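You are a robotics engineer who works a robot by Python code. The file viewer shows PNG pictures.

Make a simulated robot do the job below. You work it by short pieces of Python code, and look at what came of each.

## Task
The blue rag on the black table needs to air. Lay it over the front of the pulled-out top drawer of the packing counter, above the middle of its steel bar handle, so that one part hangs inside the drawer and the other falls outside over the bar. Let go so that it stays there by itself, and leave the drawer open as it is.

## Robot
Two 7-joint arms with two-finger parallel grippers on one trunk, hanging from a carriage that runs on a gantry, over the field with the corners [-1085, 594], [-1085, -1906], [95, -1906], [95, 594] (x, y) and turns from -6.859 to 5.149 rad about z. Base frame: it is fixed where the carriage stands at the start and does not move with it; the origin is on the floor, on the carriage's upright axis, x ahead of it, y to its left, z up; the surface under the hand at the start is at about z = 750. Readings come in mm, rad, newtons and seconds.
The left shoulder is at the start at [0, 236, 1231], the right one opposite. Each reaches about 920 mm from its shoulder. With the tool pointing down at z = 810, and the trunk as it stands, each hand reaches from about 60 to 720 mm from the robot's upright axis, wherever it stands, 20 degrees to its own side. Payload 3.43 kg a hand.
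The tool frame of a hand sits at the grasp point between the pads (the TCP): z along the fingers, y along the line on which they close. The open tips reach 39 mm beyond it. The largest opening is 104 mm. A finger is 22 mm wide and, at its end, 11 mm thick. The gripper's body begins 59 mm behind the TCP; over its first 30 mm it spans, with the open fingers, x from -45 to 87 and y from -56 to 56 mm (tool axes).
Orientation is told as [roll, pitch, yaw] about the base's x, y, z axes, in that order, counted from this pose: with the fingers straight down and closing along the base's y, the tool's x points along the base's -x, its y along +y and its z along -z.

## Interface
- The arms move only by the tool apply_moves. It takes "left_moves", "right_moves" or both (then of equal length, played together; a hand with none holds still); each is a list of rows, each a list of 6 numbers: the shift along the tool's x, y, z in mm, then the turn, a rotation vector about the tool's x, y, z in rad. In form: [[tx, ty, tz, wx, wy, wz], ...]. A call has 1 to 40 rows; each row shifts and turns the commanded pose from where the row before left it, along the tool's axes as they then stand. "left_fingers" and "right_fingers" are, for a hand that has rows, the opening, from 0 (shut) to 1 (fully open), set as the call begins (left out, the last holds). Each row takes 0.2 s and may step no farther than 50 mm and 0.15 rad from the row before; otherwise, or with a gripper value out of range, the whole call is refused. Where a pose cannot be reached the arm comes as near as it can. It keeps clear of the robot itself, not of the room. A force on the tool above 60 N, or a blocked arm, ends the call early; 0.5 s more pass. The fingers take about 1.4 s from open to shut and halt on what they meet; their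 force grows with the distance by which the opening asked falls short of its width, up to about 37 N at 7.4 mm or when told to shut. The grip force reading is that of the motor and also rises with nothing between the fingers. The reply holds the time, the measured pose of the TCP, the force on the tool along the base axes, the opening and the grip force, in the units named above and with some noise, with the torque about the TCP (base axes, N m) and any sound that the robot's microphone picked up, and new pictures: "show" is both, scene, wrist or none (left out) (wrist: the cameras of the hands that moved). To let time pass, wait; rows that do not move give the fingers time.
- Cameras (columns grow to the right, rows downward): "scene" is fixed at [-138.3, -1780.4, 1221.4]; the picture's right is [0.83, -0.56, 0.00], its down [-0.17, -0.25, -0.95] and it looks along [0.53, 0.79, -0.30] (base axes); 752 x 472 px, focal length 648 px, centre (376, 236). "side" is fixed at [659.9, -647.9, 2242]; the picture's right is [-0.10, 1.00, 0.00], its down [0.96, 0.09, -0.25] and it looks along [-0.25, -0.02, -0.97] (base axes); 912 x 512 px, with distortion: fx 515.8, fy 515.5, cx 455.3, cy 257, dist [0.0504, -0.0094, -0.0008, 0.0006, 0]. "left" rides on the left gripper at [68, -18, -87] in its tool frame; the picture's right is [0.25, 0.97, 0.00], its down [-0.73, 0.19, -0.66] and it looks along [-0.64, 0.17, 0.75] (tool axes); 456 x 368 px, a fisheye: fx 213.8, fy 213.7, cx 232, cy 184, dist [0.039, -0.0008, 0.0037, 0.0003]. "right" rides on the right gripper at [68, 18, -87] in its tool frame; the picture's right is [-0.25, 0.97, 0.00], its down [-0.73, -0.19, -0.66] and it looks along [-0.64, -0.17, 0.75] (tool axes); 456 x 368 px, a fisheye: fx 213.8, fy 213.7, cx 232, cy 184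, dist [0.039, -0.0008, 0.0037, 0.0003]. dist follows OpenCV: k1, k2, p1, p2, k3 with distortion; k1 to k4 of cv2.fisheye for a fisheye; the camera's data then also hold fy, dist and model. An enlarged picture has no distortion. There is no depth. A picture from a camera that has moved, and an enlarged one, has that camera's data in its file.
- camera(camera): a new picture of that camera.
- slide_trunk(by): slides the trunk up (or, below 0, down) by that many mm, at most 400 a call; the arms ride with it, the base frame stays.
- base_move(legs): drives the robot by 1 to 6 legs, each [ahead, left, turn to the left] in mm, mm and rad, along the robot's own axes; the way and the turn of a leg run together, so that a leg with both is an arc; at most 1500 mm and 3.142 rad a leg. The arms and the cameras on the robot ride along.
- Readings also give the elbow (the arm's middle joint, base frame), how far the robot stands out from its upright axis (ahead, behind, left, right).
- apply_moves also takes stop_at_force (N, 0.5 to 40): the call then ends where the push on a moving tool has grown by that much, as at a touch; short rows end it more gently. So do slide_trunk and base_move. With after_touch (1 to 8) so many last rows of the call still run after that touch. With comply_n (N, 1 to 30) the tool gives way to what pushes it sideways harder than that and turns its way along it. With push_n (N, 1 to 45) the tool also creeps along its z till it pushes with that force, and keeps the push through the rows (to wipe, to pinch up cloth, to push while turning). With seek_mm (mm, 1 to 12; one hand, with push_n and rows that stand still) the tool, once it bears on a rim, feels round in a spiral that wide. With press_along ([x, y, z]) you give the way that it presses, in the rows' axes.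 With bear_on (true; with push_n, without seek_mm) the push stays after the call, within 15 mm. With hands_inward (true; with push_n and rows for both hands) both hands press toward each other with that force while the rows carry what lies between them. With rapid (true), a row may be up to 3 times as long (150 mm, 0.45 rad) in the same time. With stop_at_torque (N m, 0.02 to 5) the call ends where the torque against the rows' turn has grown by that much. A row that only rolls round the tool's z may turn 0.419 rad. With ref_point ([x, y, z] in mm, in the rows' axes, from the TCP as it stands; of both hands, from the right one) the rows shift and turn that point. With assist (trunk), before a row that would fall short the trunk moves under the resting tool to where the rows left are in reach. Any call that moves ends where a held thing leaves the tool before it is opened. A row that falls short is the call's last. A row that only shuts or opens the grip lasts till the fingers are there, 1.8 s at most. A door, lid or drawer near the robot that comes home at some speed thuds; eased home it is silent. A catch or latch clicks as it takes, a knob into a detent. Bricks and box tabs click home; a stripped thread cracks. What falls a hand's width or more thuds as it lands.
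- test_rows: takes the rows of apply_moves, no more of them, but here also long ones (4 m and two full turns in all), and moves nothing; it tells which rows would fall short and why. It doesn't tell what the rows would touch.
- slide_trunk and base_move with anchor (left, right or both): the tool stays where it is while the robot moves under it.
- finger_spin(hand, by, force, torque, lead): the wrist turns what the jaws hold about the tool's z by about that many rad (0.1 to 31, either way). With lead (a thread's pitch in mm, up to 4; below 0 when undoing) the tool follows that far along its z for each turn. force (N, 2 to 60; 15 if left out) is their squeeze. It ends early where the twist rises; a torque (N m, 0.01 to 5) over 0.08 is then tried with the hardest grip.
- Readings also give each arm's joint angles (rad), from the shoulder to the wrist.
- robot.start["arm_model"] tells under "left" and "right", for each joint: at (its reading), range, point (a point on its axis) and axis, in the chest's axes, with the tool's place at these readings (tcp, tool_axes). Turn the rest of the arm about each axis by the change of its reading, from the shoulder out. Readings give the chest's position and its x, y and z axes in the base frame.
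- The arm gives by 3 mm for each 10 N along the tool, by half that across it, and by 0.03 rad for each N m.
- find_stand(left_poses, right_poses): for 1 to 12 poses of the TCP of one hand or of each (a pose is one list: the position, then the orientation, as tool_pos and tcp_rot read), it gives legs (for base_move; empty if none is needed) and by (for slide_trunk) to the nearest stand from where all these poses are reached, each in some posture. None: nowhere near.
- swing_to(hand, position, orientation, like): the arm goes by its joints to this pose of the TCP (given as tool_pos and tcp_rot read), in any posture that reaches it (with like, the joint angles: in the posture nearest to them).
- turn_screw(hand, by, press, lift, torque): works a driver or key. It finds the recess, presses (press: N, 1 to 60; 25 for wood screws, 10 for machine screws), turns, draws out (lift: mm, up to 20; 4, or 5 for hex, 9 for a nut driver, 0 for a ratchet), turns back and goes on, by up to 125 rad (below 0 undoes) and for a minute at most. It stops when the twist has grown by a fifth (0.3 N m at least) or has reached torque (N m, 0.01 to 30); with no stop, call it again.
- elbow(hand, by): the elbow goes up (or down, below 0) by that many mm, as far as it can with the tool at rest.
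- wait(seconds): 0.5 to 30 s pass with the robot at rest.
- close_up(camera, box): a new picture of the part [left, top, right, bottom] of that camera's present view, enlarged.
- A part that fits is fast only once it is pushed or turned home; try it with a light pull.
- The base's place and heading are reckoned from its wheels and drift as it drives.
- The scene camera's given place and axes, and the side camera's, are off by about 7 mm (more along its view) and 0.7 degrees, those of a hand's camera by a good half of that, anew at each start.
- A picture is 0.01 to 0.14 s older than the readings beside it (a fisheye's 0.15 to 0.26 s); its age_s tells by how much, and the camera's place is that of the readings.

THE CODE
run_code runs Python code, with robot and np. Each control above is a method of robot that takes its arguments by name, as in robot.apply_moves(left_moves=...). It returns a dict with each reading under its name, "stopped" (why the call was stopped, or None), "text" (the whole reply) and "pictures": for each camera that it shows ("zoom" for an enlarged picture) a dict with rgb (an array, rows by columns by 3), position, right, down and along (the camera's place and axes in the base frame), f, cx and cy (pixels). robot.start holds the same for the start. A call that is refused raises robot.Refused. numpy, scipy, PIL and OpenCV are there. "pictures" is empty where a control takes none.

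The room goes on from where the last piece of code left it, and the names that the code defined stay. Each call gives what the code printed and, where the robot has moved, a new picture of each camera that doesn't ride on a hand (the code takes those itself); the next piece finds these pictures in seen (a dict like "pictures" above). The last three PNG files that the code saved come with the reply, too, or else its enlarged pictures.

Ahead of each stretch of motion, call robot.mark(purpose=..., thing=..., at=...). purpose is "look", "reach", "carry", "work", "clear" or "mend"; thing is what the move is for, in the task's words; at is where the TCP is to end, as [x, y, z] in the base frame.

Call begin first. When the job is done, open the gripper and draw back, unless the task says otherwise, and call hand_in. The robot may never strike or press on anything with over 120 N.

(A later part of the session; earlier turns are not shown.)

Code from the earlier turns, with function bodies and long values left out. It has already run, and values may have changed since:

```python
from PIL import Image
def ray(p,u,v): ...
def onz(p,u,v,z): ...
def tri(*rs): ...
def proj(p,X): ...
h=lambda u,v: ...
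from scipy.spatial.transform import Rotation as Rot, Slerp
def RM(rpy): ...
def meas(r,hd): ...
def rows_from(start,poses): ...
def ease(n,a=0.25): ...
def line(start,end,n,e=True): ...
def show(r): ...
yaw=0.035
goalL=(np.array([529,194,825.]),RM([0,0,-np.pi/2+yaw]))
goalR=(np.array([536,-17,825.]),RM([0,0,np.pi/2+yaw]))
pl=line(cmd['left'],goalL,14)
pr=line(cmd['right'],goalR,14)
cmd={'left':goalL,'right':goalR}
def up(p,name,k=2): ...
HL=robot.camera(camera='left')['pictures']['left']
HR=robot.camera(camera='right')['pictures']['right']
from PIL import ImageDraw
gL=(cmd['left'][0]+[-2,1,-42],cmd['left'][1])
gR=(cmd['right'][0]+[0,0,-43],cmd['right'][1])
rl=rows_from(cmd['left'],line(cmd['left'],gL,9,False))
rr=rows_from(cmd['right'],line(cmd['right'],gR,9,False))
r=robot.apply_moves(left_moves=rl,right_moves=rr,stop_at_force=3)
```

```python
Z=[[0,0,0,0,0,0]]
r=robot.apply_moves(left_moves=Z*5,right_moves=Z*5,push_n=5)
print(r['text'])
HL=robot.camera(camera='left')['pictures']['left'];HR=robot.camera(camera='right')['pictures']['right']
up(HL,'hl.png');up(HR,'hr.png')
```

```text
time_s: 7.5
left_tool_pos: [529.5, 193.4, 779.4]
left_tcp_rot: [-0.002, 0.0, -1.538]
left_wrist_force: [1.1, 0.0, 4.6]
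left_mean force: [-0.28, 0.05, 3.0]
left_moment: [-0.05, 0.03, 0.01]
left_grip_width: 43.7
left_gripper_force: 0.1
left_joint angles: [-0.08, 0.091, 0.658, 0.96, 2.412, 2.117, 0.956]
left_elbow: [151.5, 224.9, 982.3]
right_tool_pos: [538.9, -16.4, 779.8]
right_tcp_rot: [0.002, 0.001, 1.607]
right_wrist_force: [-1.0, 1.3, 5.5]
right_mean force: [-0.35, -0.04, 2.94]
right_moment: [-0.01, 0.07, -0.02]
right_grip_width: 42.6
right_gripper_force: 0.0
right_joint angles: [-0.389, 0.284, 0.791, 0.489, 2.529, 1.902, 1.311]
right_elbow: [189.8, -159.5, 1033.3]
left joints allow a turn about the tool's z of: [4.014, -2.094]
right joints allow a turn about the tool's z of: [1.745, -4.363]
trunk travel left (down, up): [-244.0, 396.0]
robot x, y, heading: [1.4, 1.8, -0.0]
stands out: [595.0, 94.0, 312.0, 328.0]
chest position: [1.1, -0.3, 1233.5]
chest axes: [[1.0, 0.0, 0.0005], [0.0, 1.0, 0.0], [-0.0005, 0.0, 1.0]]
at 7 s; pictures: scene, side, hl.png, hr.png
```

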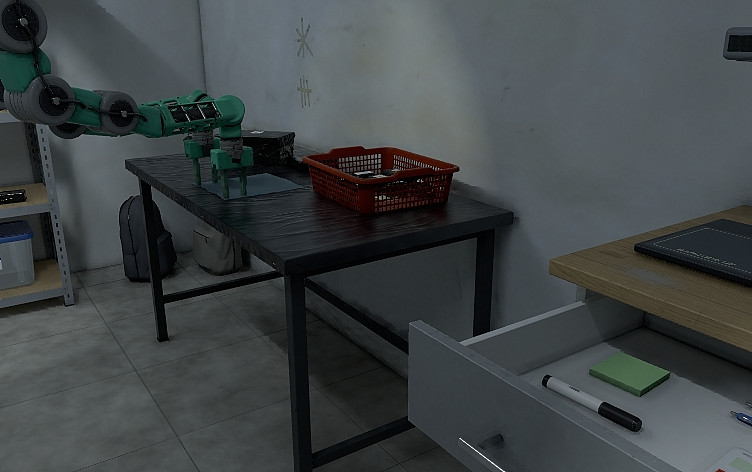

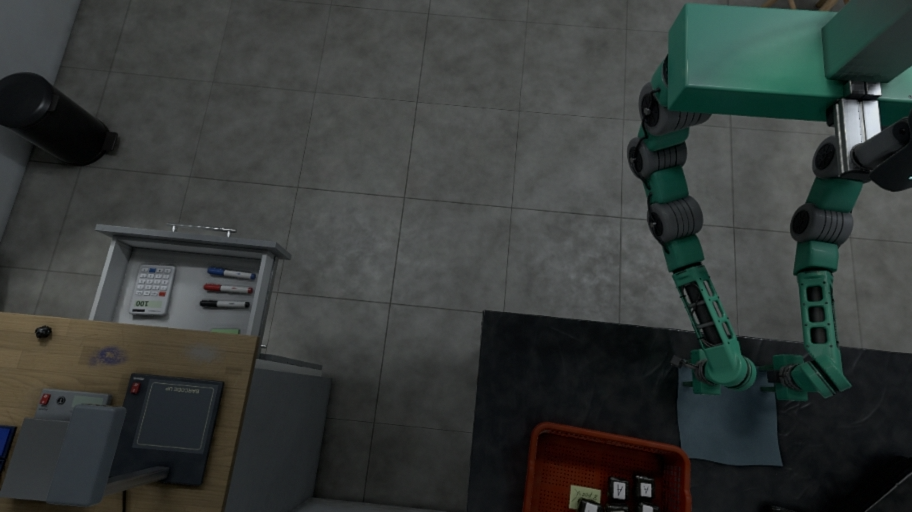

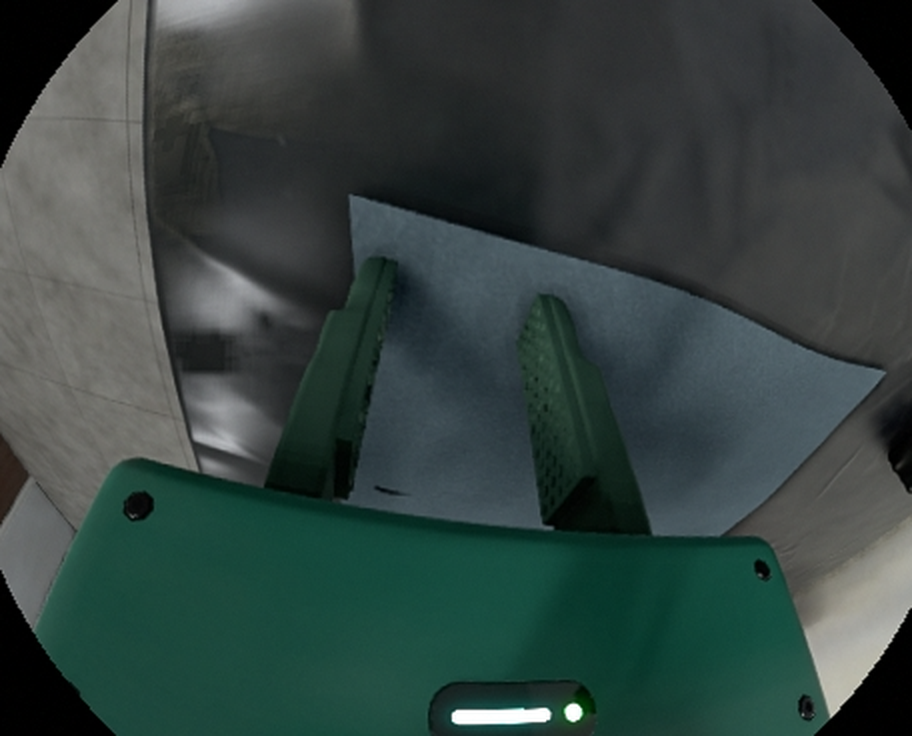

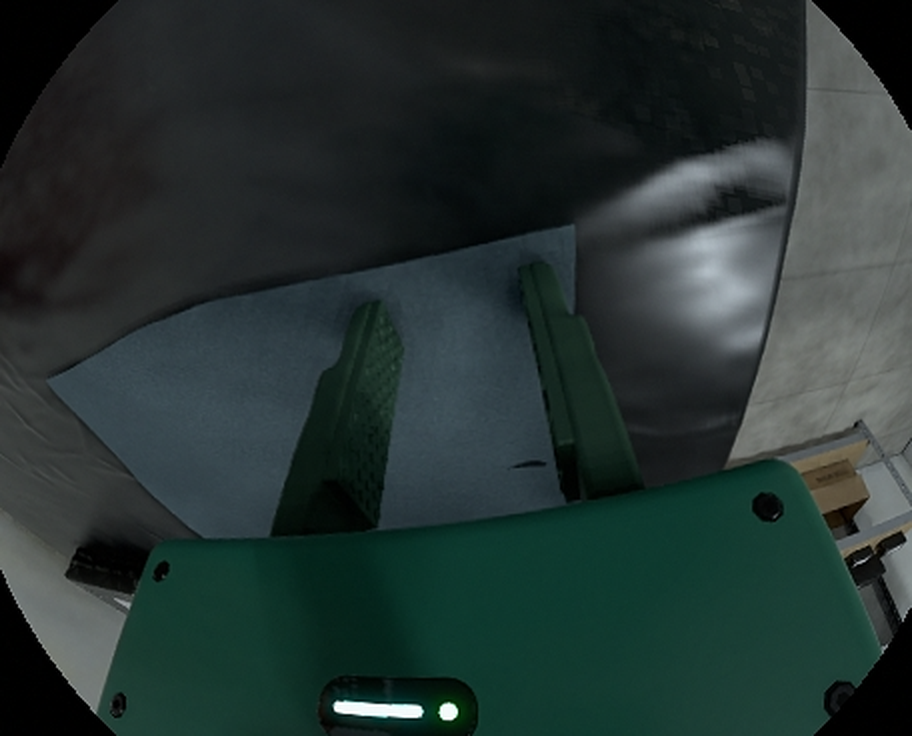

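```python
r=robot.apply_moves(left_moves=Z*6,right_moves=Z*6,left_fingers=0,right_fingers=0,push_n=5)
print(r['text'])
HL=robot.camera(camera='left')['pictures']['left'];HR=robot.camera(camera='right')['pictures']['right']
up(HL,'hl.png');up(HR,'hr.png')
z=robot.close_up(camera='scene',box=[170,130,320,224]);Image.fromarray(z['pictures']['zoom']['rgb']).save('z.png')
```

```text
time_s: 13.7
left_tool_pos: [529.2, 193.6, 773.1]
left_tcp_rot: [0.0, 0.002, -1.538]
left_wrist_force: [0.0, 0.6, 4.9]
left_mean force: [0.11, 0.44, 5.06]
left_moment: [0.02, -0.01, -0.02]
left_grip_width: 7.5
left_gripper_force: 16.5
left_joint angles: [-0.08, 0.093, 0.644, 0.96, 2.426, 2.094, 0.97]
left_elbow: [149.7, 220.8, 980.0]
right_tool_pos: [539.0, -15.4, 772.9]
right_tcp_rot: [0.002, 0.0, 1.607]
right_wrist_force: [-0.4, 0.2, 5.2]
right_mean force: [-0.88, -0.4, 5.21]
right_moment: [0.02, 0.05, 0.02]
right_grip_width: 5.9
right_gripper_force: 27.3
right_joint angles: [-0.389, 0.29, 0.773, 0.489, 2.539, 1.885, 1.319]
right_elbow: [189.6, -158.5, 1034.9]
left joints allow a turn about the tool's z of: [4.014, -2.094]
right joints allow a turn about the tool's z of: [1.745, -4.363]
trunk travel left (down, up): [-244.0, 396.0]
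robot x, y, heading: [1.4, 1.8, -0.0]
stands out: [596.0, 94.0, 312.0, 328.0]
chest position: [1.1, -0.2, 1233.4]
chest axes: [[1.0, 0.0, 0.0005], [0.0, 1.0, 0.0001], [-0.0005, -0.0001, 1.0]]
at 14 s; pictures: scene, side, hl.png, hr.png, z.png
```

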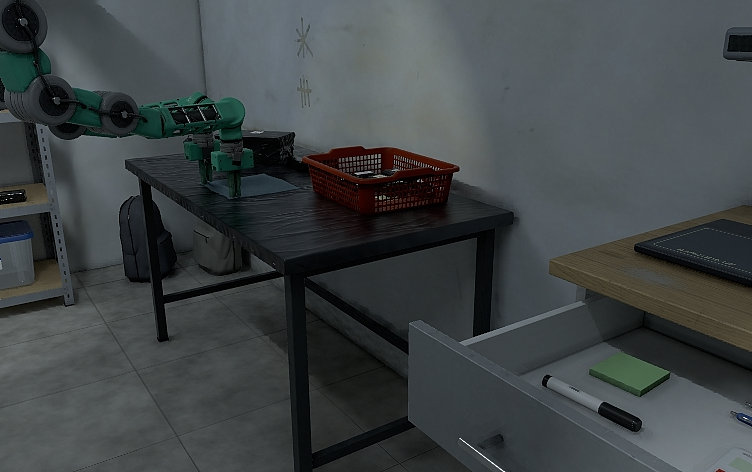

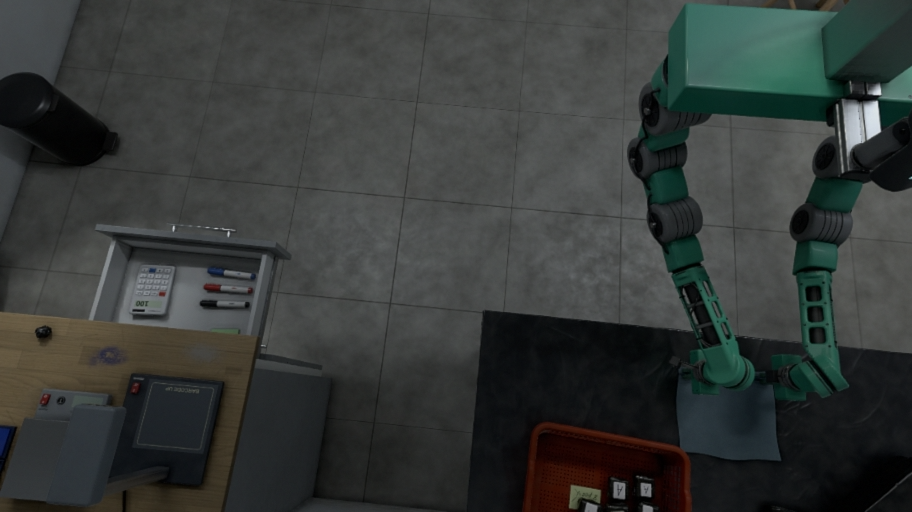

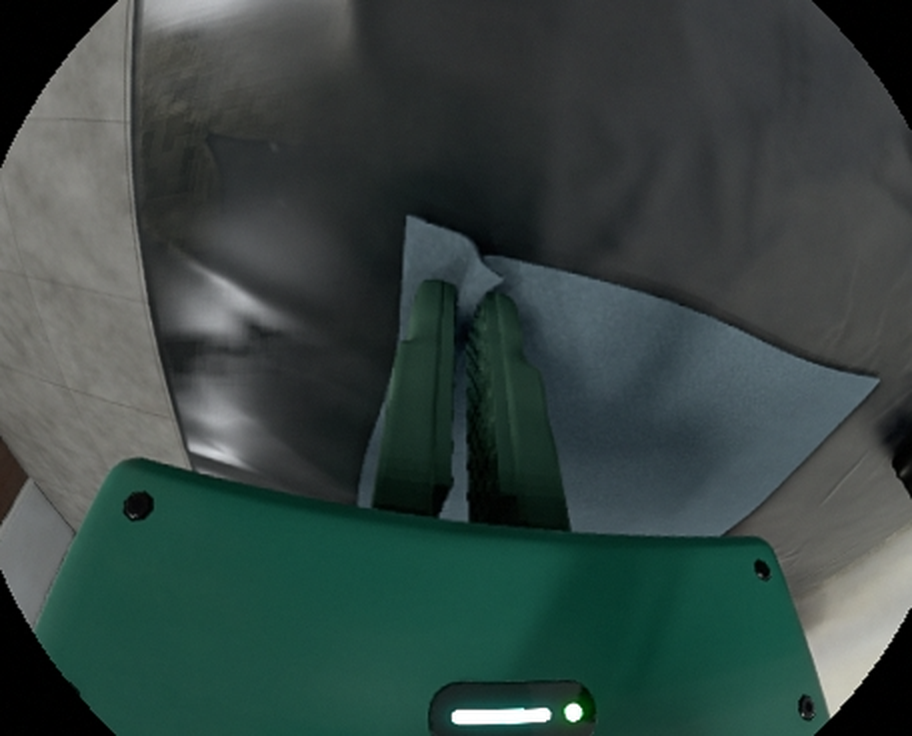

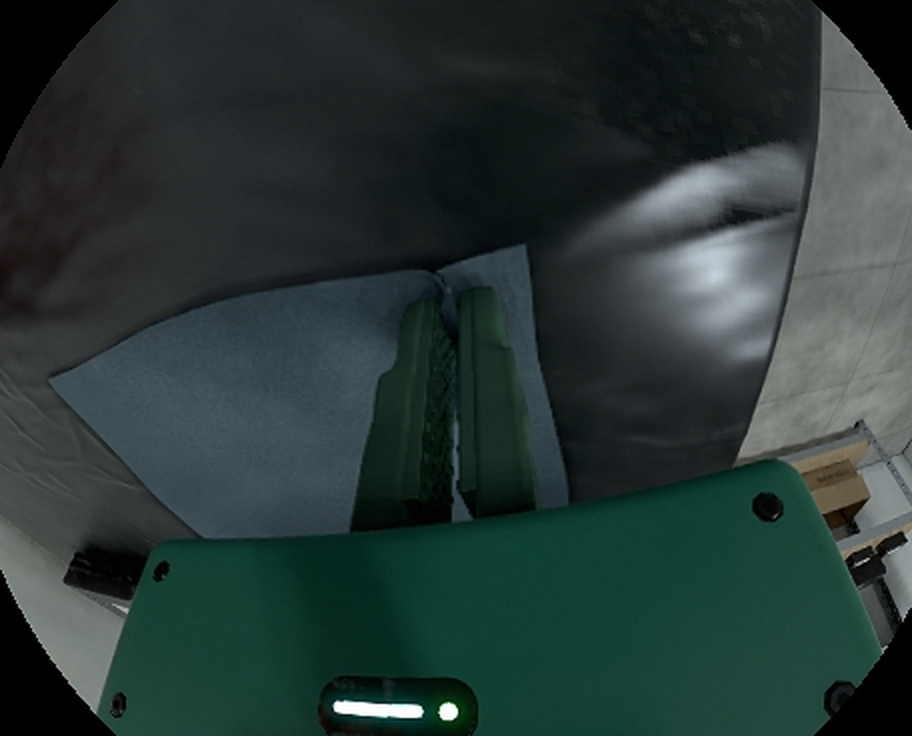

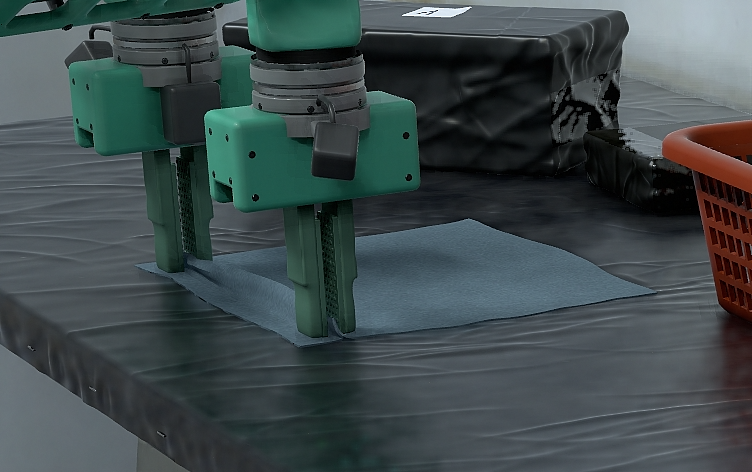

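```python
robot.mark(purpose='carry',thing='blue rag',at=[539,-15,893])
r=robot.slide_trunk(by=120)
print(r['text'])
HL=robot.camera(camera='left')['pictures']['left'];HR=robot.camera(camera='right')['pictures']['right']
up(HL,'hl.png');up(HR,'hr.png')
z=robot.close_up(camera='scene',box=[150,100,340,220]);Image.fromarray(z['pictures']['zoom']['rgb']).save('z.png')
```

```text
time_s: 15.7
left_tool_pos: [527.4, 194.8, 889.9]
left_tcp_rot: [-0.002, 0.002, -1.538]
left_wrist_force: [-0.4, 0.5, -0.8]
left_moment: [-0.02, 0.02, -0.02]
left_grip_width: 7.5
left_gripper_force: 17.1
left_joint angles: [-0.08, 0.087, 0.653, 0.958, 2.421, 2.101, 0.967]
left_elbow: [151.2, 226.6, 1094.2]
right_tool_pos: [536.1, -15.4, 891.1]
right_tcp_rot: [0.0, 0.0, 1.607]
right_wrist_force: [-0.4, 0.3, 0.4]
right_moment: [-0.02, 0.0, -0.01]
right_grip_width: 5.9
right_gripper_force: 27.4
right_joint angles: [-0.389, 0.278, 0.789, 0.492, 2.534, 1.895, 1.316]
right_elbow: [188.7, -159.3, 1148.6]
trunk travel left (down, up): [-364.0, 276.0]
robot x, y, heading: [1.4, 1.8, -0.0]
stands out: [593.0, 94.0, 312.0, 328.0]
chest position: [0.1, -0.2, 1348.6]
chest axes: [[1.0, 0.0, 0.0], [0.0, 1.0, 0.0], [0.0, 0.0, 1.0]]
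at 16 s; pictures: scene, side, hl.png, hr.png, z.png
```

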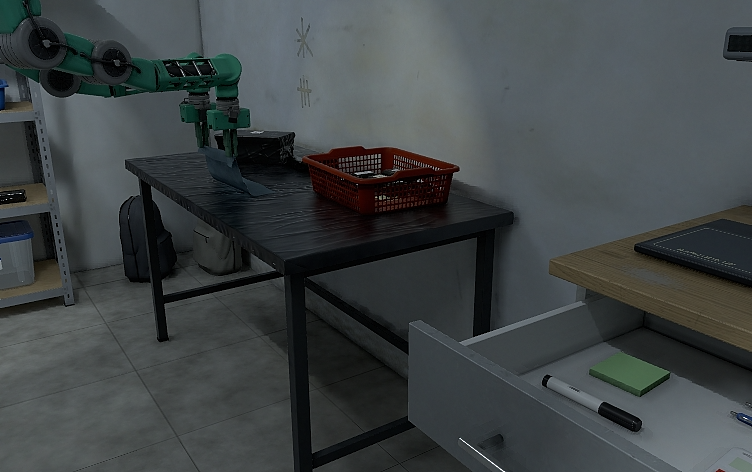

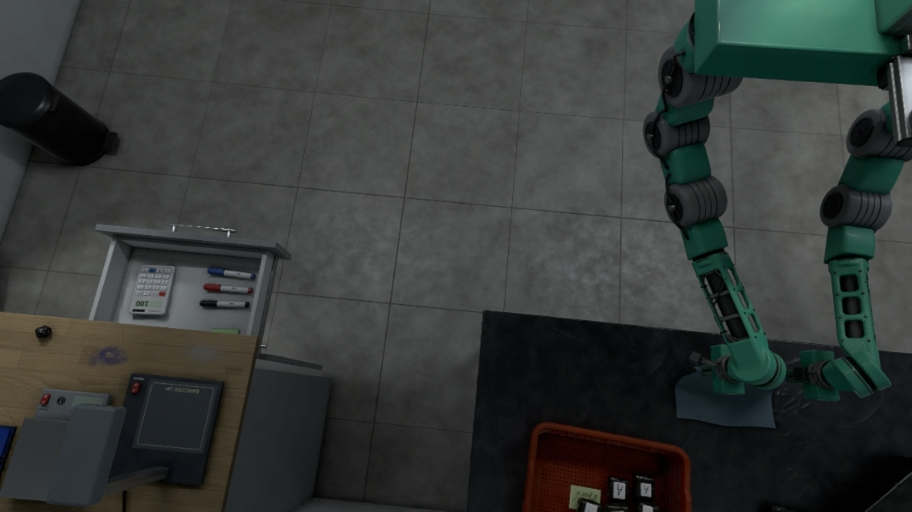

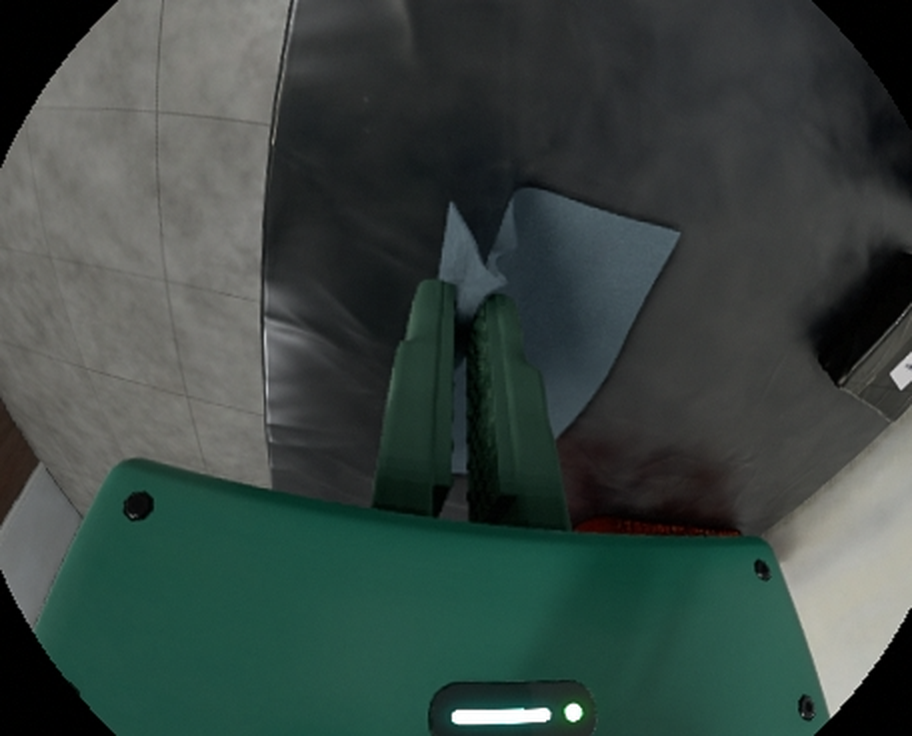

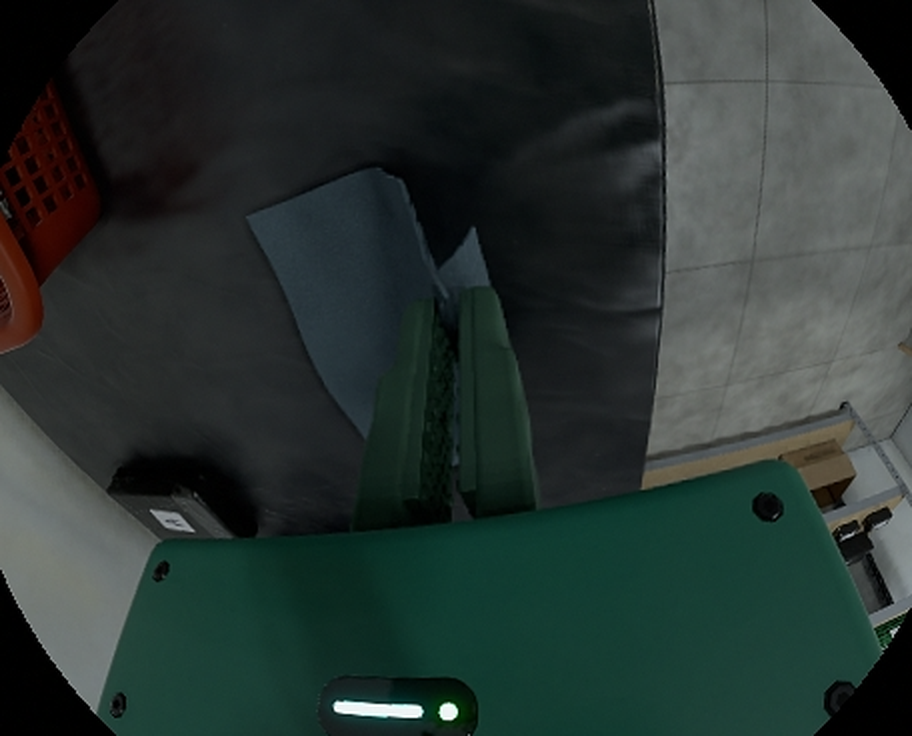

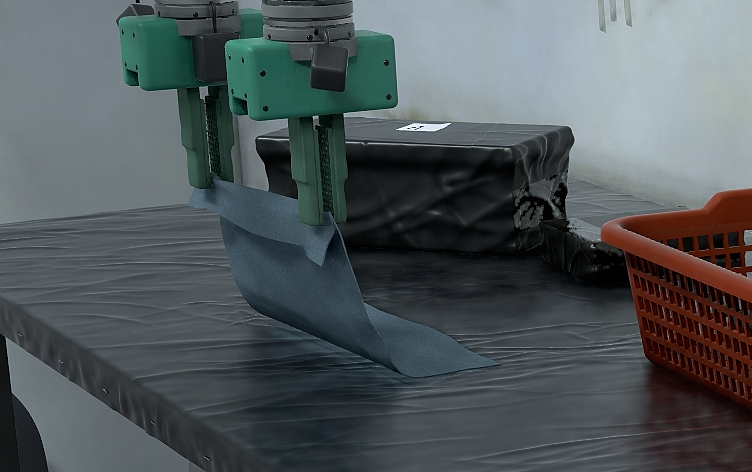

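```python
cur={hd:meas(r,hd) for hd in('left','right')}
gL=(np.array([400,104.,1010]),RM([0,0,-np.pi/2]));gR=(np.array([400,-104.5,1010]),RM([0,0,np.pi/2]))
def bez(start,c,end,n):
    sl=Slerp([0,1],Rot.from_matrix([start[1],end[1]]))
    return [((1-s)**2*start[0]+2*s*(1-s)*c+s*s*end[0],sl(min(s,1)).as_matrix()) for s in ease(n)]
pl=bez(cur['left'],cur['left'][0]+[-15,-10,110],gL,11);pr=bez(cur['right'],cur['right'][0]+[-15,-10,110],gR,11)
rl=rows_from(cur['left'],pl);rr=rows_from(cur['right'],pr)
print([round(np.linalg.norm(a[0]-b[0]),1) for a,b in zip(pl,pr)])
t=robot.test_rows(left_moves=rl,right_moves=rr);print(t['text'])
if 'every row is in reach' in t['text']:
    robot.mark(purpose='carry',thing='blue rag',at=[400,-104,1010])
    r=robot.apply_moves(left_moves=rl,right_moves=rr)
    print(r['text'])
    ZS=robot.close_up(camera='scene',box=[20,40,340,240])['pictures']['zoom'];Image.fromarray(ZS['rgb']).save('z.png')
    ZD=robot.close_up(camera='side',box=[620,230,880,400])['pictures']['zoom'];Image.fromarray(ZD['rgb']).save('zd.png')
```

```text
[np.float64(210.4), np.float64(210.4), np.float64(210.3), np.float64(210.2), np.float64(210.0), np.float64(209.8), np.float64(209.5), np.float64(209.2), np.float64(208.9), np.float64(208.6), np.float64(208.5)]
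every row is in reach
time_s: 19.0
left_tool_pos: [399.0, 102.0, 1009.9]
left_tcp_rot: [0.002, 0.001, -1.572]
left_wrist_force: [-0.1, 0.0, -0.5]
left_moment: [-0.01, 0.01, 0.01]
left_grip_width: 7.5
left_gripper_force: 17.3
left_joint angles: [-0.323, -0.431, 1.091, 1.337, 2.032, 2.653, 0.784]
left_elbow: [59.5, 215.5, 1103.3]
right_tool_pos: [400.1, -105.5, 1011.9]
right_tcp_rot: [-0.003, 0.001, 1.576]
right_wrist_force: [-0.7, 0.8, 0.8]
right_moment: [0.01, -0.02, 0.0]
right_grip_width: 5.9
right_gripper_force: 27.3
right_joint angles: [-0.316, -0.625, 1.466, 1.047, 2.218, 2.416, 0.958]
right_elbow: [47.8, -220.1, 1143.4]
left joints allow a turn about the tool's z of: [4.014, -2.269]
right joints allow a turn about the tool's z of: [2.269, -4.014]
trunk travel left (down, up): [-364.0, 276.0]
robot x, y, heading: [1.4, 1.8, -0.0]
stands out: [461.0, 176.0, 330.0, 338.0]
chest position: [0.2, -0.4, 1355.4]
chest axes: [[1.0, 0.0, -0.0001], [0.0, 1.0, 0.0], [0.0001, 0.0, 1.0]]
at 19 s; pictures: scene, side, z.png, zd.png
```

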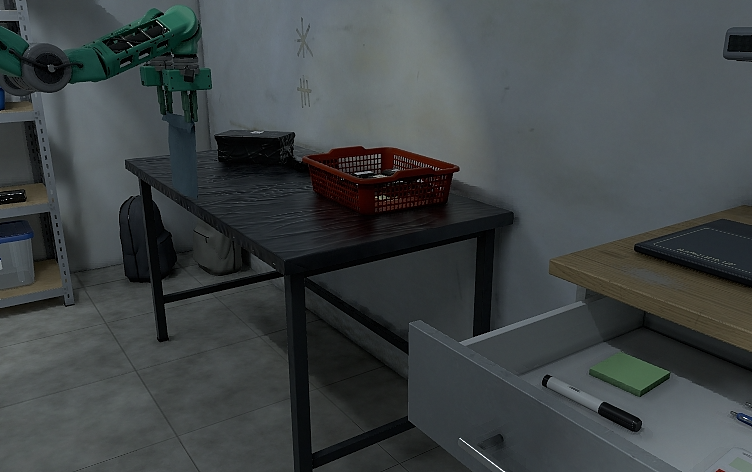

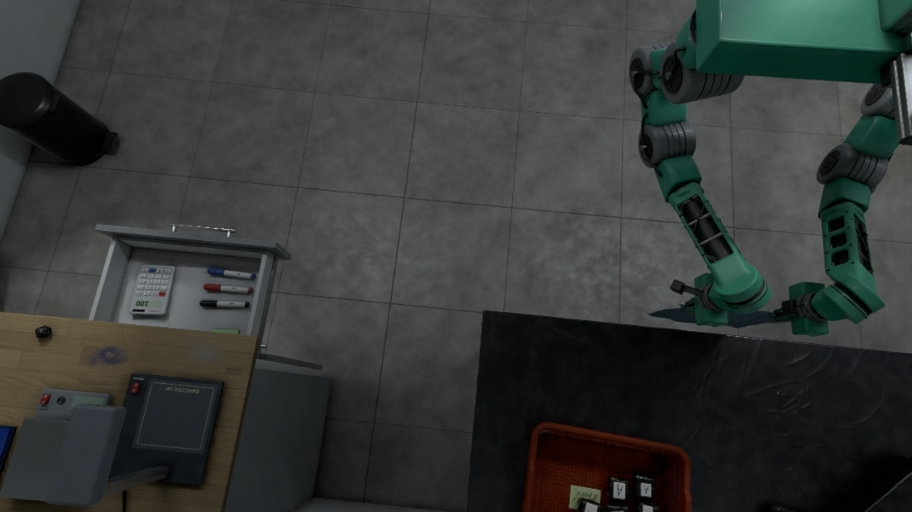

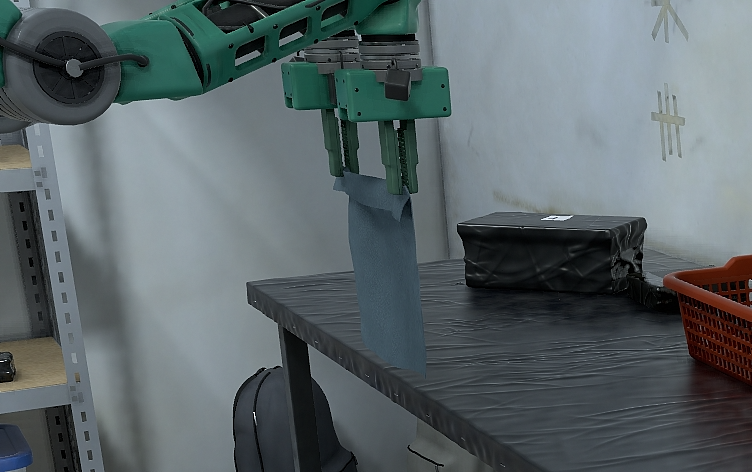

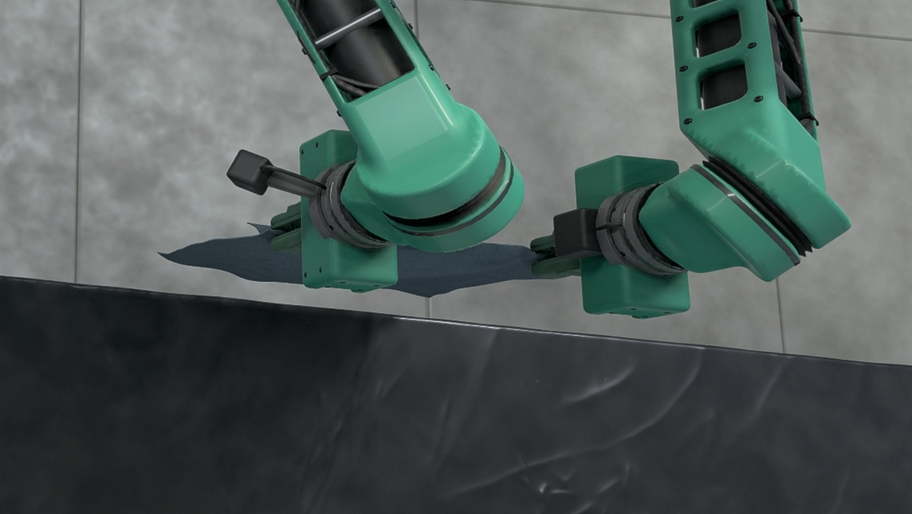

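```python
def ony(p,u,v,y):
    o,d=ray(p,u,v); return o+d*(y-o[1])/d[1]
def onx(p,u,v,x):
    o,d=ray(p,u,v); return o+d*(x-o[0])/d[0]
print('tip R',ony(ZS,402,194,-112),'pred px',proj(ZS,[400,-112,988]))
print('corner',ony(ZS,426,381,-128),'flap',ony(ZS,399,222,-125))
print('left bottom',ony(ZS,366,348,125),'tip L',ony(ZS,345,176,95))
print(tri(ray(ZS,426,381),ray(ZD,158,254)),tri(ray(ZS,366,348),ray(ZD,428,297)),tri(ray(ZS,399,222),ray(ZD,248,223)))
print('tips',tri(ray(ZS,402,194),ray(ZD,271,233)),tri(ray(ZS,345,176),ray(ZD,532,259)))
print(proj(ZD,[400,-116,988]),proj(ZD,[399,91,986]))
```

```text
tip R [ 402.4 -112.  1000.1] pred px [400.9 205.1]
corner [ 406.5 -128.   790.8] flap [ 392.2 -125.   971.8]
left bottom [416.1 125.  778.7] tip L [401.7  95.  999.1]
(array([ 404.8, -134. ,  792.3]), [0.3, 0.3]) (array([417.1, 121.7, 778.7]), [2.0, 2.0]) (array([ 398.6, -121.3,  969.3]), [5.2, 5.2])
tips (array([ 408.9, -113.9,  997.8]), [7.1, 7.1]) (array([409. ,  93.8, 996.3]), [7.8, 7.8])
[267.1 215.8] [524.8 239.4]
at 19 s; pictures: none, as the robot has not moved
```

```python
robot.mark(purpose='carry',thing='blue rag',at=[185,-1528,1010])
r=robot.base_move(legs=[[-215,-1423,0]])
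print(r['text'])
HL=robot.camera(camera='left')['pictures']['left'];HR=robot.camera(camera='right')['pictures']['right']
up(HL,'hl.png');up(HR,'hr.png')
ZD=robot.close_up(camera='side',box=[40,130,320,340])['pictures']['zoom'];Image.fromarray(ZD['rgb']).save('zd.png')
```

```text
time_s: 26.8
left_tool_pos: [199.0, -1316.8, 1010.8]
left_tcp_rot: [0.002, 0.0, -1.548]
left_wrist_force: [0.4, -0.2, -0.7]
left_moment: [0.01, -0.01, -0.01]
left_grip_width: 7.5
left_gripper_force: 17.0
left_joint angles: [-0.321, -0.431, 1.093, 1.335, 2.032, 2.655, 0.782]
left_elbow: [-147.1, -1210.8, 1102.0]
right_tool_pos: [205.8, -1525.3, 1011.9]
right_tcp_rot: [-0.001, -0.001, 1.6]
right_wrist_force: [-0.2, 0.0, 0.3]
right_moment: [-0.03, -0.02, -0.02]
right_grip_width: 5.9
right_gripper_force: 26.6
right_joint angles: [-0.316, -0.625, 1.466, 1.047, 2.218, 2.416, 0.96]
right_elbow: [-142.7, -1650.0, 1143.8]
trunk travel left (down, up): [-368.0, 272.0]
robot x, y, heading: [-197.7, -1430.1, 0.028]
stands out: [462.0, 176.0, 330.0, 338.0]
chest position: [-197.8, -1430.3, 1355.0]
chest axes: [[0.9997, 0.0241, 0.0], [-0.0241, 0.9997, -0.0001], [0.0, 0.0001, 1.0]]
at 28 s; pictures: scene, side, hl.png, hr.png, zd.png
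```

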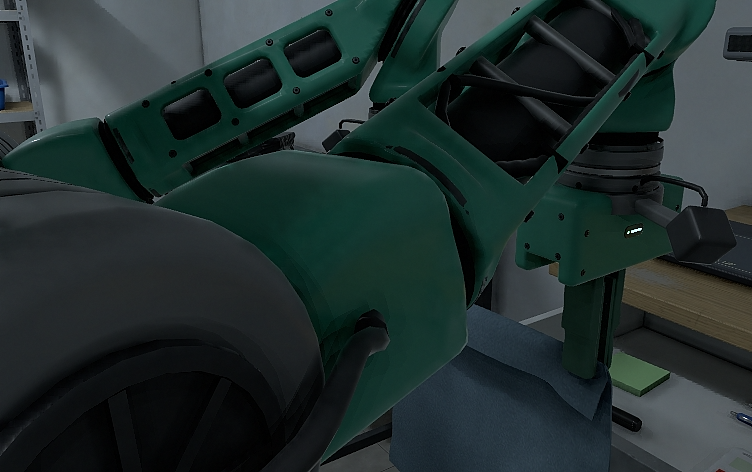

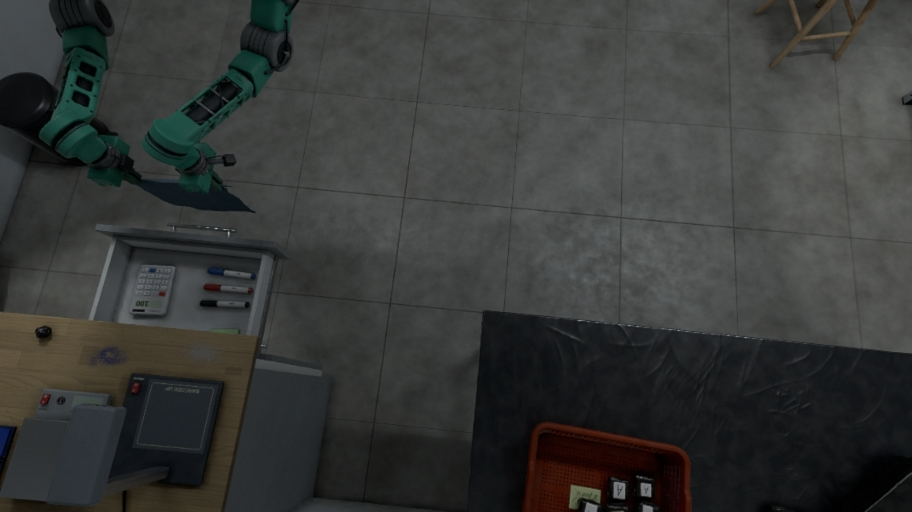

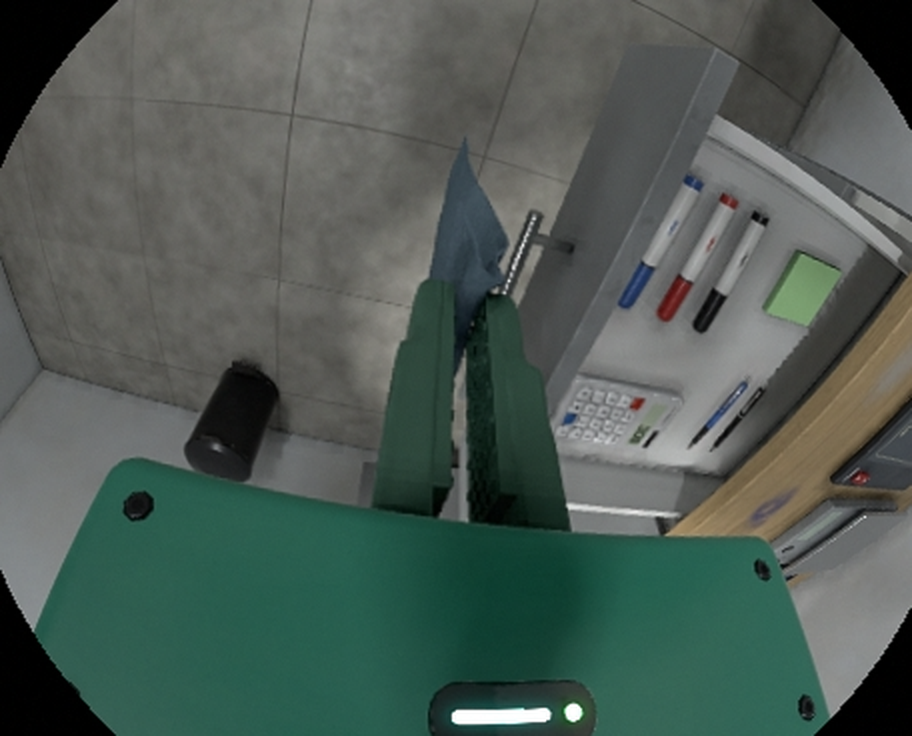

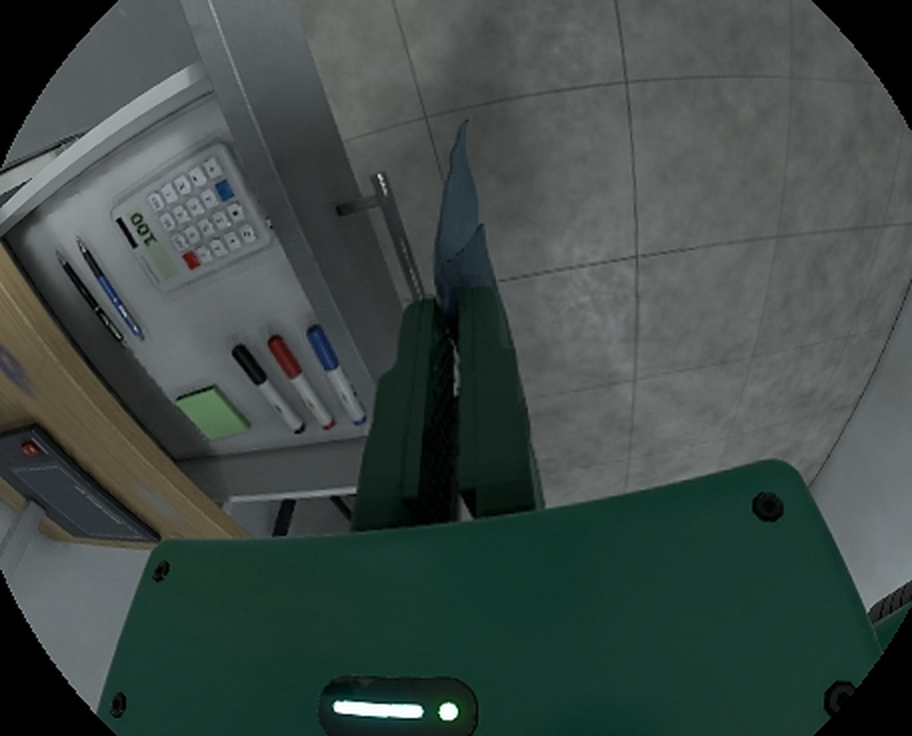

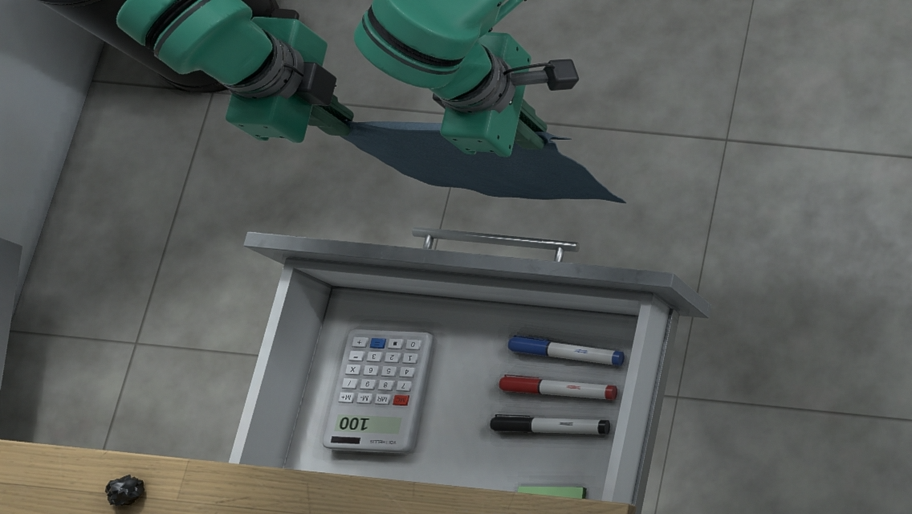

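```python
for n,a,b in [('bluecap',(626,303),(314,329)),('bluerear',(696,181),(360,421)),('redcap',(666,316),(274,340)),('blackcap',(702,327),(238,349)),('redkey',(636,403),(191,259)),('postit',(800,251),(248,429)),('postit2',(765,310),(213,385))]:
    print(n,tri(ray(HL,*h(*a)),ray(HR,*h(*b))))
for n,uv,z in [('L outer corner',(718,48),868),('L inner corner',(738,64),868),('L bar end',(535,214),795),('L bar',(505,290),795),('L post',(572,247),795)]:
    print(n,[onz(HL,*h(*uv),zz) for zz in (z-10,z,z+10)])
for n,uv,z in [('R outer',(211,0),868),('R inner',(180,0),868),('R bar end',(379,175),795),('R bar',(418,295),795),('R post',(338,210),795)]:
    print(n,[onz(HR,*h(*uv),zz) for zz in (z-10,z,z+10)])
ZL=robot.close_up(camera='left',box=[230,10,400,220])['pictures']['zoom'];Image.fromarray(ZL['rgb']).resize((912,736),Image.LANCZOS).save('zl.png')
ZR=robot.close_up(camera='right',box=[70,0,240,220])['pictures']['zoom'];Image.fromarray(ZR['rgb']).resize((912,736),Image.LANCZOS).save('zr.png')
```

```text
bluecap (array([  380.6, -1401.3,   773.8]), [1.1, 1.1])
bluerear (array([  382.8, -1273.1,   777.5]), [1.8, 1.8])
redcap (array([  427.2, -1400.6,   775.4]), [1.2, 1.2])
blackcap (array([  475.3, -1399.8,   774.4]), [1.2, 1.2])
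redkey (array([  456.6, -1510.3,   783.1]), [3.3, 3.3])
postit (array([  536.2, -1283.9,   773.4]), [3.4, 3.4])
postit2 (array([  544.2, -1357.9,   769.6]), [2.0, 2.0])
L outer corner [array([  305.9, -1190.2,   858. ]), array([  300.6, -1192.6,   868. ]), array([  295.4, -1195.1,   878. ])]
L inner corner [array([  321.5, -1192. ,   858. ]), array([  315.6, -1194.4,   868. ]), array([  309.7, -1196.7,   878. ])]
L bar end [array([  263.4, -1344.5,   785. ]), array([  260.8, -1341.4,   795. ]), array([  258.1, -1338.4,   805. ])]
L bar [array([  263.4, -1416. ,   785. ]), array([  260.7, -1410.7,   795. ]), array([  258. , -1405.3,   805. ])]
L post [array([  302.3, -1361.6,   785. ]), array([  298.3, -1357.9,   795. ]), array([  294.4, -1354.3,   805. ])]
R outer [array([  307.5, -1669.2,   858. ]), array([  302.6, -1666. ,   868. ]), array([  297.6, -1662.8,   878. ])]
R inner [array([  325.1, -1678.5,   858. ]), array([  319.4, -1675. ,   868. ]), array([  313.7, -1671.4,   878. ])]
R bar end [array([  268.9, -1525.9,   785. ]), array([  266.4, -1528.1,   795. ]), array([  263.8, -1530.2,   805. ])]
R bar [array([  270. , -1418.6,   785. ]), array([  267.4, -1424.2,   795. ]), array([  264.8, -1429.8,   805. ])]
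R post [array([  308.6, -1508.4,   785. ]), array([  304.8, -1511.1,   795. ]), array([  301. , -1513.8,   805. ])]
at 28 s; pictures: zl.png, zr.png
```

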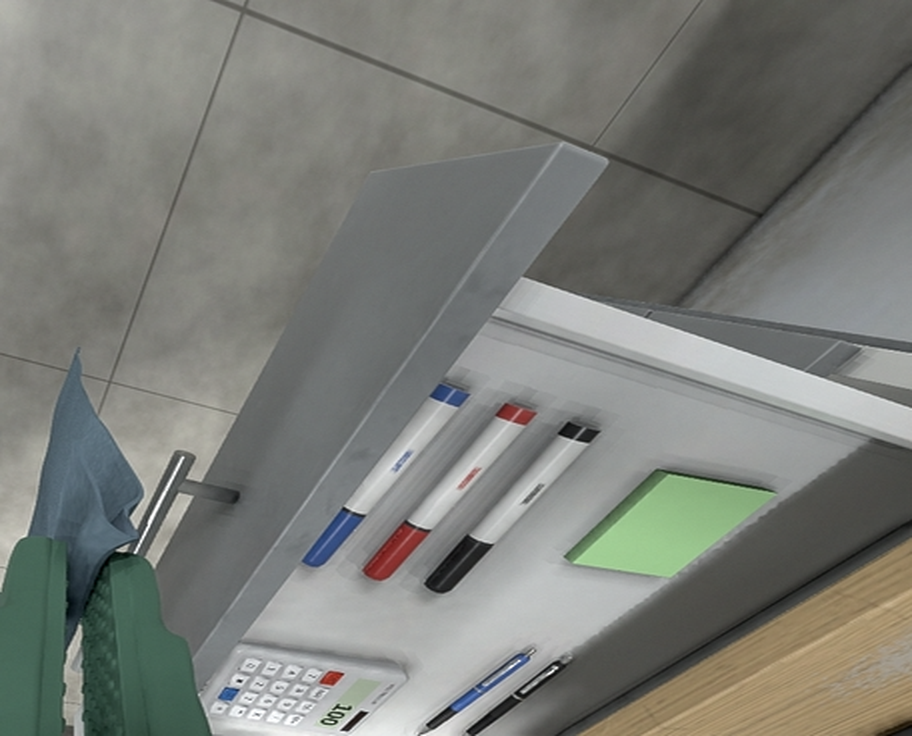

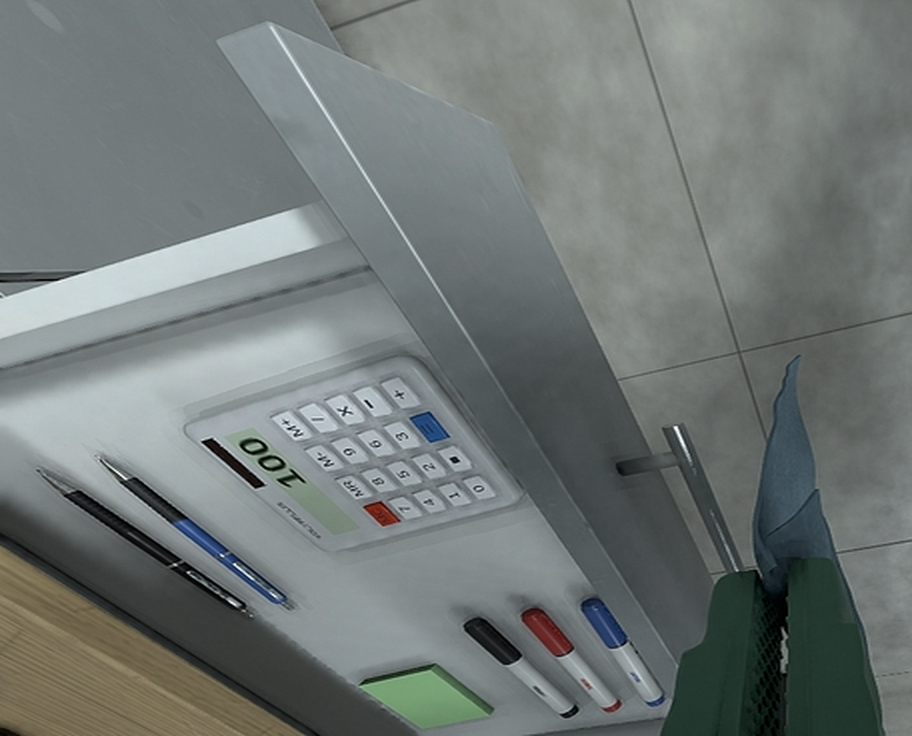

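```python
cur={hd:meas(r,hd) for hd in('left','right')}
from scipy.interpolate import splprep,splev
def drape(hd,dl,y,yw):
    p0=cur[hd][0]
    bar=np.array([257.,799]);eo=np.array([300.,871]);ei=np.array([319.,871])
    u=lambda a:np.array([np.sin(np.radians(a)),np.cos(np.radians(a))])
    pts=[np.array([p0[0],p0[2]-24]),bar+(163+dl)*u(2),bar+(160+dl)*u(18),eo+(77+dl)*u(40),eo+(78+dl)*u(68),ei+(61+dl)*u(86),ei+(61+dl)*u(103)]
    pts=np.array(pts);tck,_=splprep(pts.T,s=4)
    c=np.array(splev(np.linspace(0,1,400),tck)).T;c+=np.outer(np.linspace(1,0,400),pts[0]-c[0])
    s=np.r_[0,np.cumsum(np.linalg.norm(np.diff(c,axis=0),axis=1))];s/=s[-1]
    sl=Slerp([0,1],Rot.from_matrix([cur[hd][1],RM([0,0,yw])]))
    out=[]
    for e in ease(16):
        k=min(1,e/0.25);k=k*k*(3-2*k)
        out.append((np.array([np.interp(e,s,c[:,0]),p0[1]+(y-p0[1])*k,np.interp(e,s,c[:,1])+24]),sl(k).as_matrix()))
    return out
pl=drape('left',4,-1437+104,-np.pi/2+0.0);pr=drape('right',-4,-1437-104,np.pi/2+0.0)
for a,b in zip(pl,pr): print(a[0],b[0],round(np.linalg.norm(a[0]-b[0]),1))
rl=rows_from(cur['left'],pl);rr=rows_from(cur['right'],pr)
t=robot.test_rows(left_moves=rl,right_moves=rr);print(t['text'])
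if 'every row is in reach' in t['text']:
    robot.mark(purpose='carry',thing='blue rag',at=[float(round(v)) for v in pr[-1][0]])
    r=robot.apply_moves(left_moves=rl,right_moves=rr)
    print(r['text'])
    HL=robot.camera(camera='left')['pictures']['left'];HR=robot.camera(camera='right')['pictures']['right']
    up(HL,'hl.png');up(HR,'hr.png')
    ZD=robot.close_up(camera='side',box=[80,180,310,340])['pictures']['zoom'];Image.fromarray(ZD['rgb']).save('zd.png')
```

```text
[  203.7 -1317.1  1008.5] [  209.4 -1525.6  1008.5] 208.6
[  213.  -1319.2  1004.5] [  216.8 -1527.7  1002.7] 208.5
[  227.  -1324.5   999.7] [  228.6 -1532.7   995.6] 208.3
[  245.1 -1331.    994.8] [  244.6 -1539.1   988.6] 208.2
[  263.6 -1333.    990.4] [  261.5 -1541.    983.1] 208.1
[  282.2 -1333.    986. ] [  278.7 -1541.    978.3] 208.2
[  300.6 -1333.    981. ] [  295.9 -1541.    973.6] 208.2
[  318.6 -1333.    974.9] [  312.8 -1541.    968.2] 208.2
[  335.9 -1333.    966.9] [  329.3 -1541.    961.3] 208.2
[  351.8 -1333.    956.3] [  344.5 -1541.    952.1] 208.2
[  365.4 -1333.    942.9] [  357.6 -1541.    940.1] 208.2
[  375.7 -1333.    927. ] [  367.7 -1541.    925.5] 208.2
[  382.  -1333.    909.4] [  373.9 -1541.    909.2] 208.2
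[  383.8 -1333.    894.8] [  375.7 -1541.    895.6] 208.2
[  383.3 -1333.    884.9] [  375.4 -1541.    886.3] 208.2
[  382.6 -1333.    879.7] [  374.8 -1541.    881.5] 208.2
every row is in reach
time_s: 31.3
left_tool_pos: [383.0, -1331.9, 880.4]
left_tcp_rot: [-0.001, 0.0, -1.569]
left_wrist_force: [0.3, 0.4, 0.1]
left_moment: [0.03, -0.02, 0.01]
left_grip_width: 7.5
left_gripper_force: 17.0
left_joint angles: [-0.257, 0.508, 0.346, 0.707, 2.534, 1.897, 1.194]
left_elbow: [15.2, -1244.2, 1135.9]
right_tool_pos: [374.6, -1541.1, 880.3]
right_tcp_rot: [-0.002, 0.001, 1.572]
right_wrist_force: [0.0, 0.8, 0.4]
right_moment: [-0.03, 0.03, -0.01]
right_grip_width: 5.9
right_gripper_force: 27.5
right_joint angles: [-0.192, 0.298, 0.709, 0.529, 2.552, 1.859, 1.197]
right_elbow: [7.1, -1623.1, 1141.7]
left joints allow a turn about the tool's z of: [4.189, -1.745]
right joints allow a turn about the tool's z of: [1.745, -4.189]
trunk travel left (down, up): [-368.0, 272.0]
robot x, y, heading: [-197.7, -1430.2, 0.028]
stands out: [638.0, 94.0, 322.0, 319.0]
chest position: [-197.8, -1430.4, 1355.0]
chest axes: [[0.9997, 0.0241, 0.0], [-0.0241, 0.9997, 0.0], [0.0, 0.0, 1.0]]
at 31 s; pictures: scene, side, hl.png, hr.png, zd.png
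```

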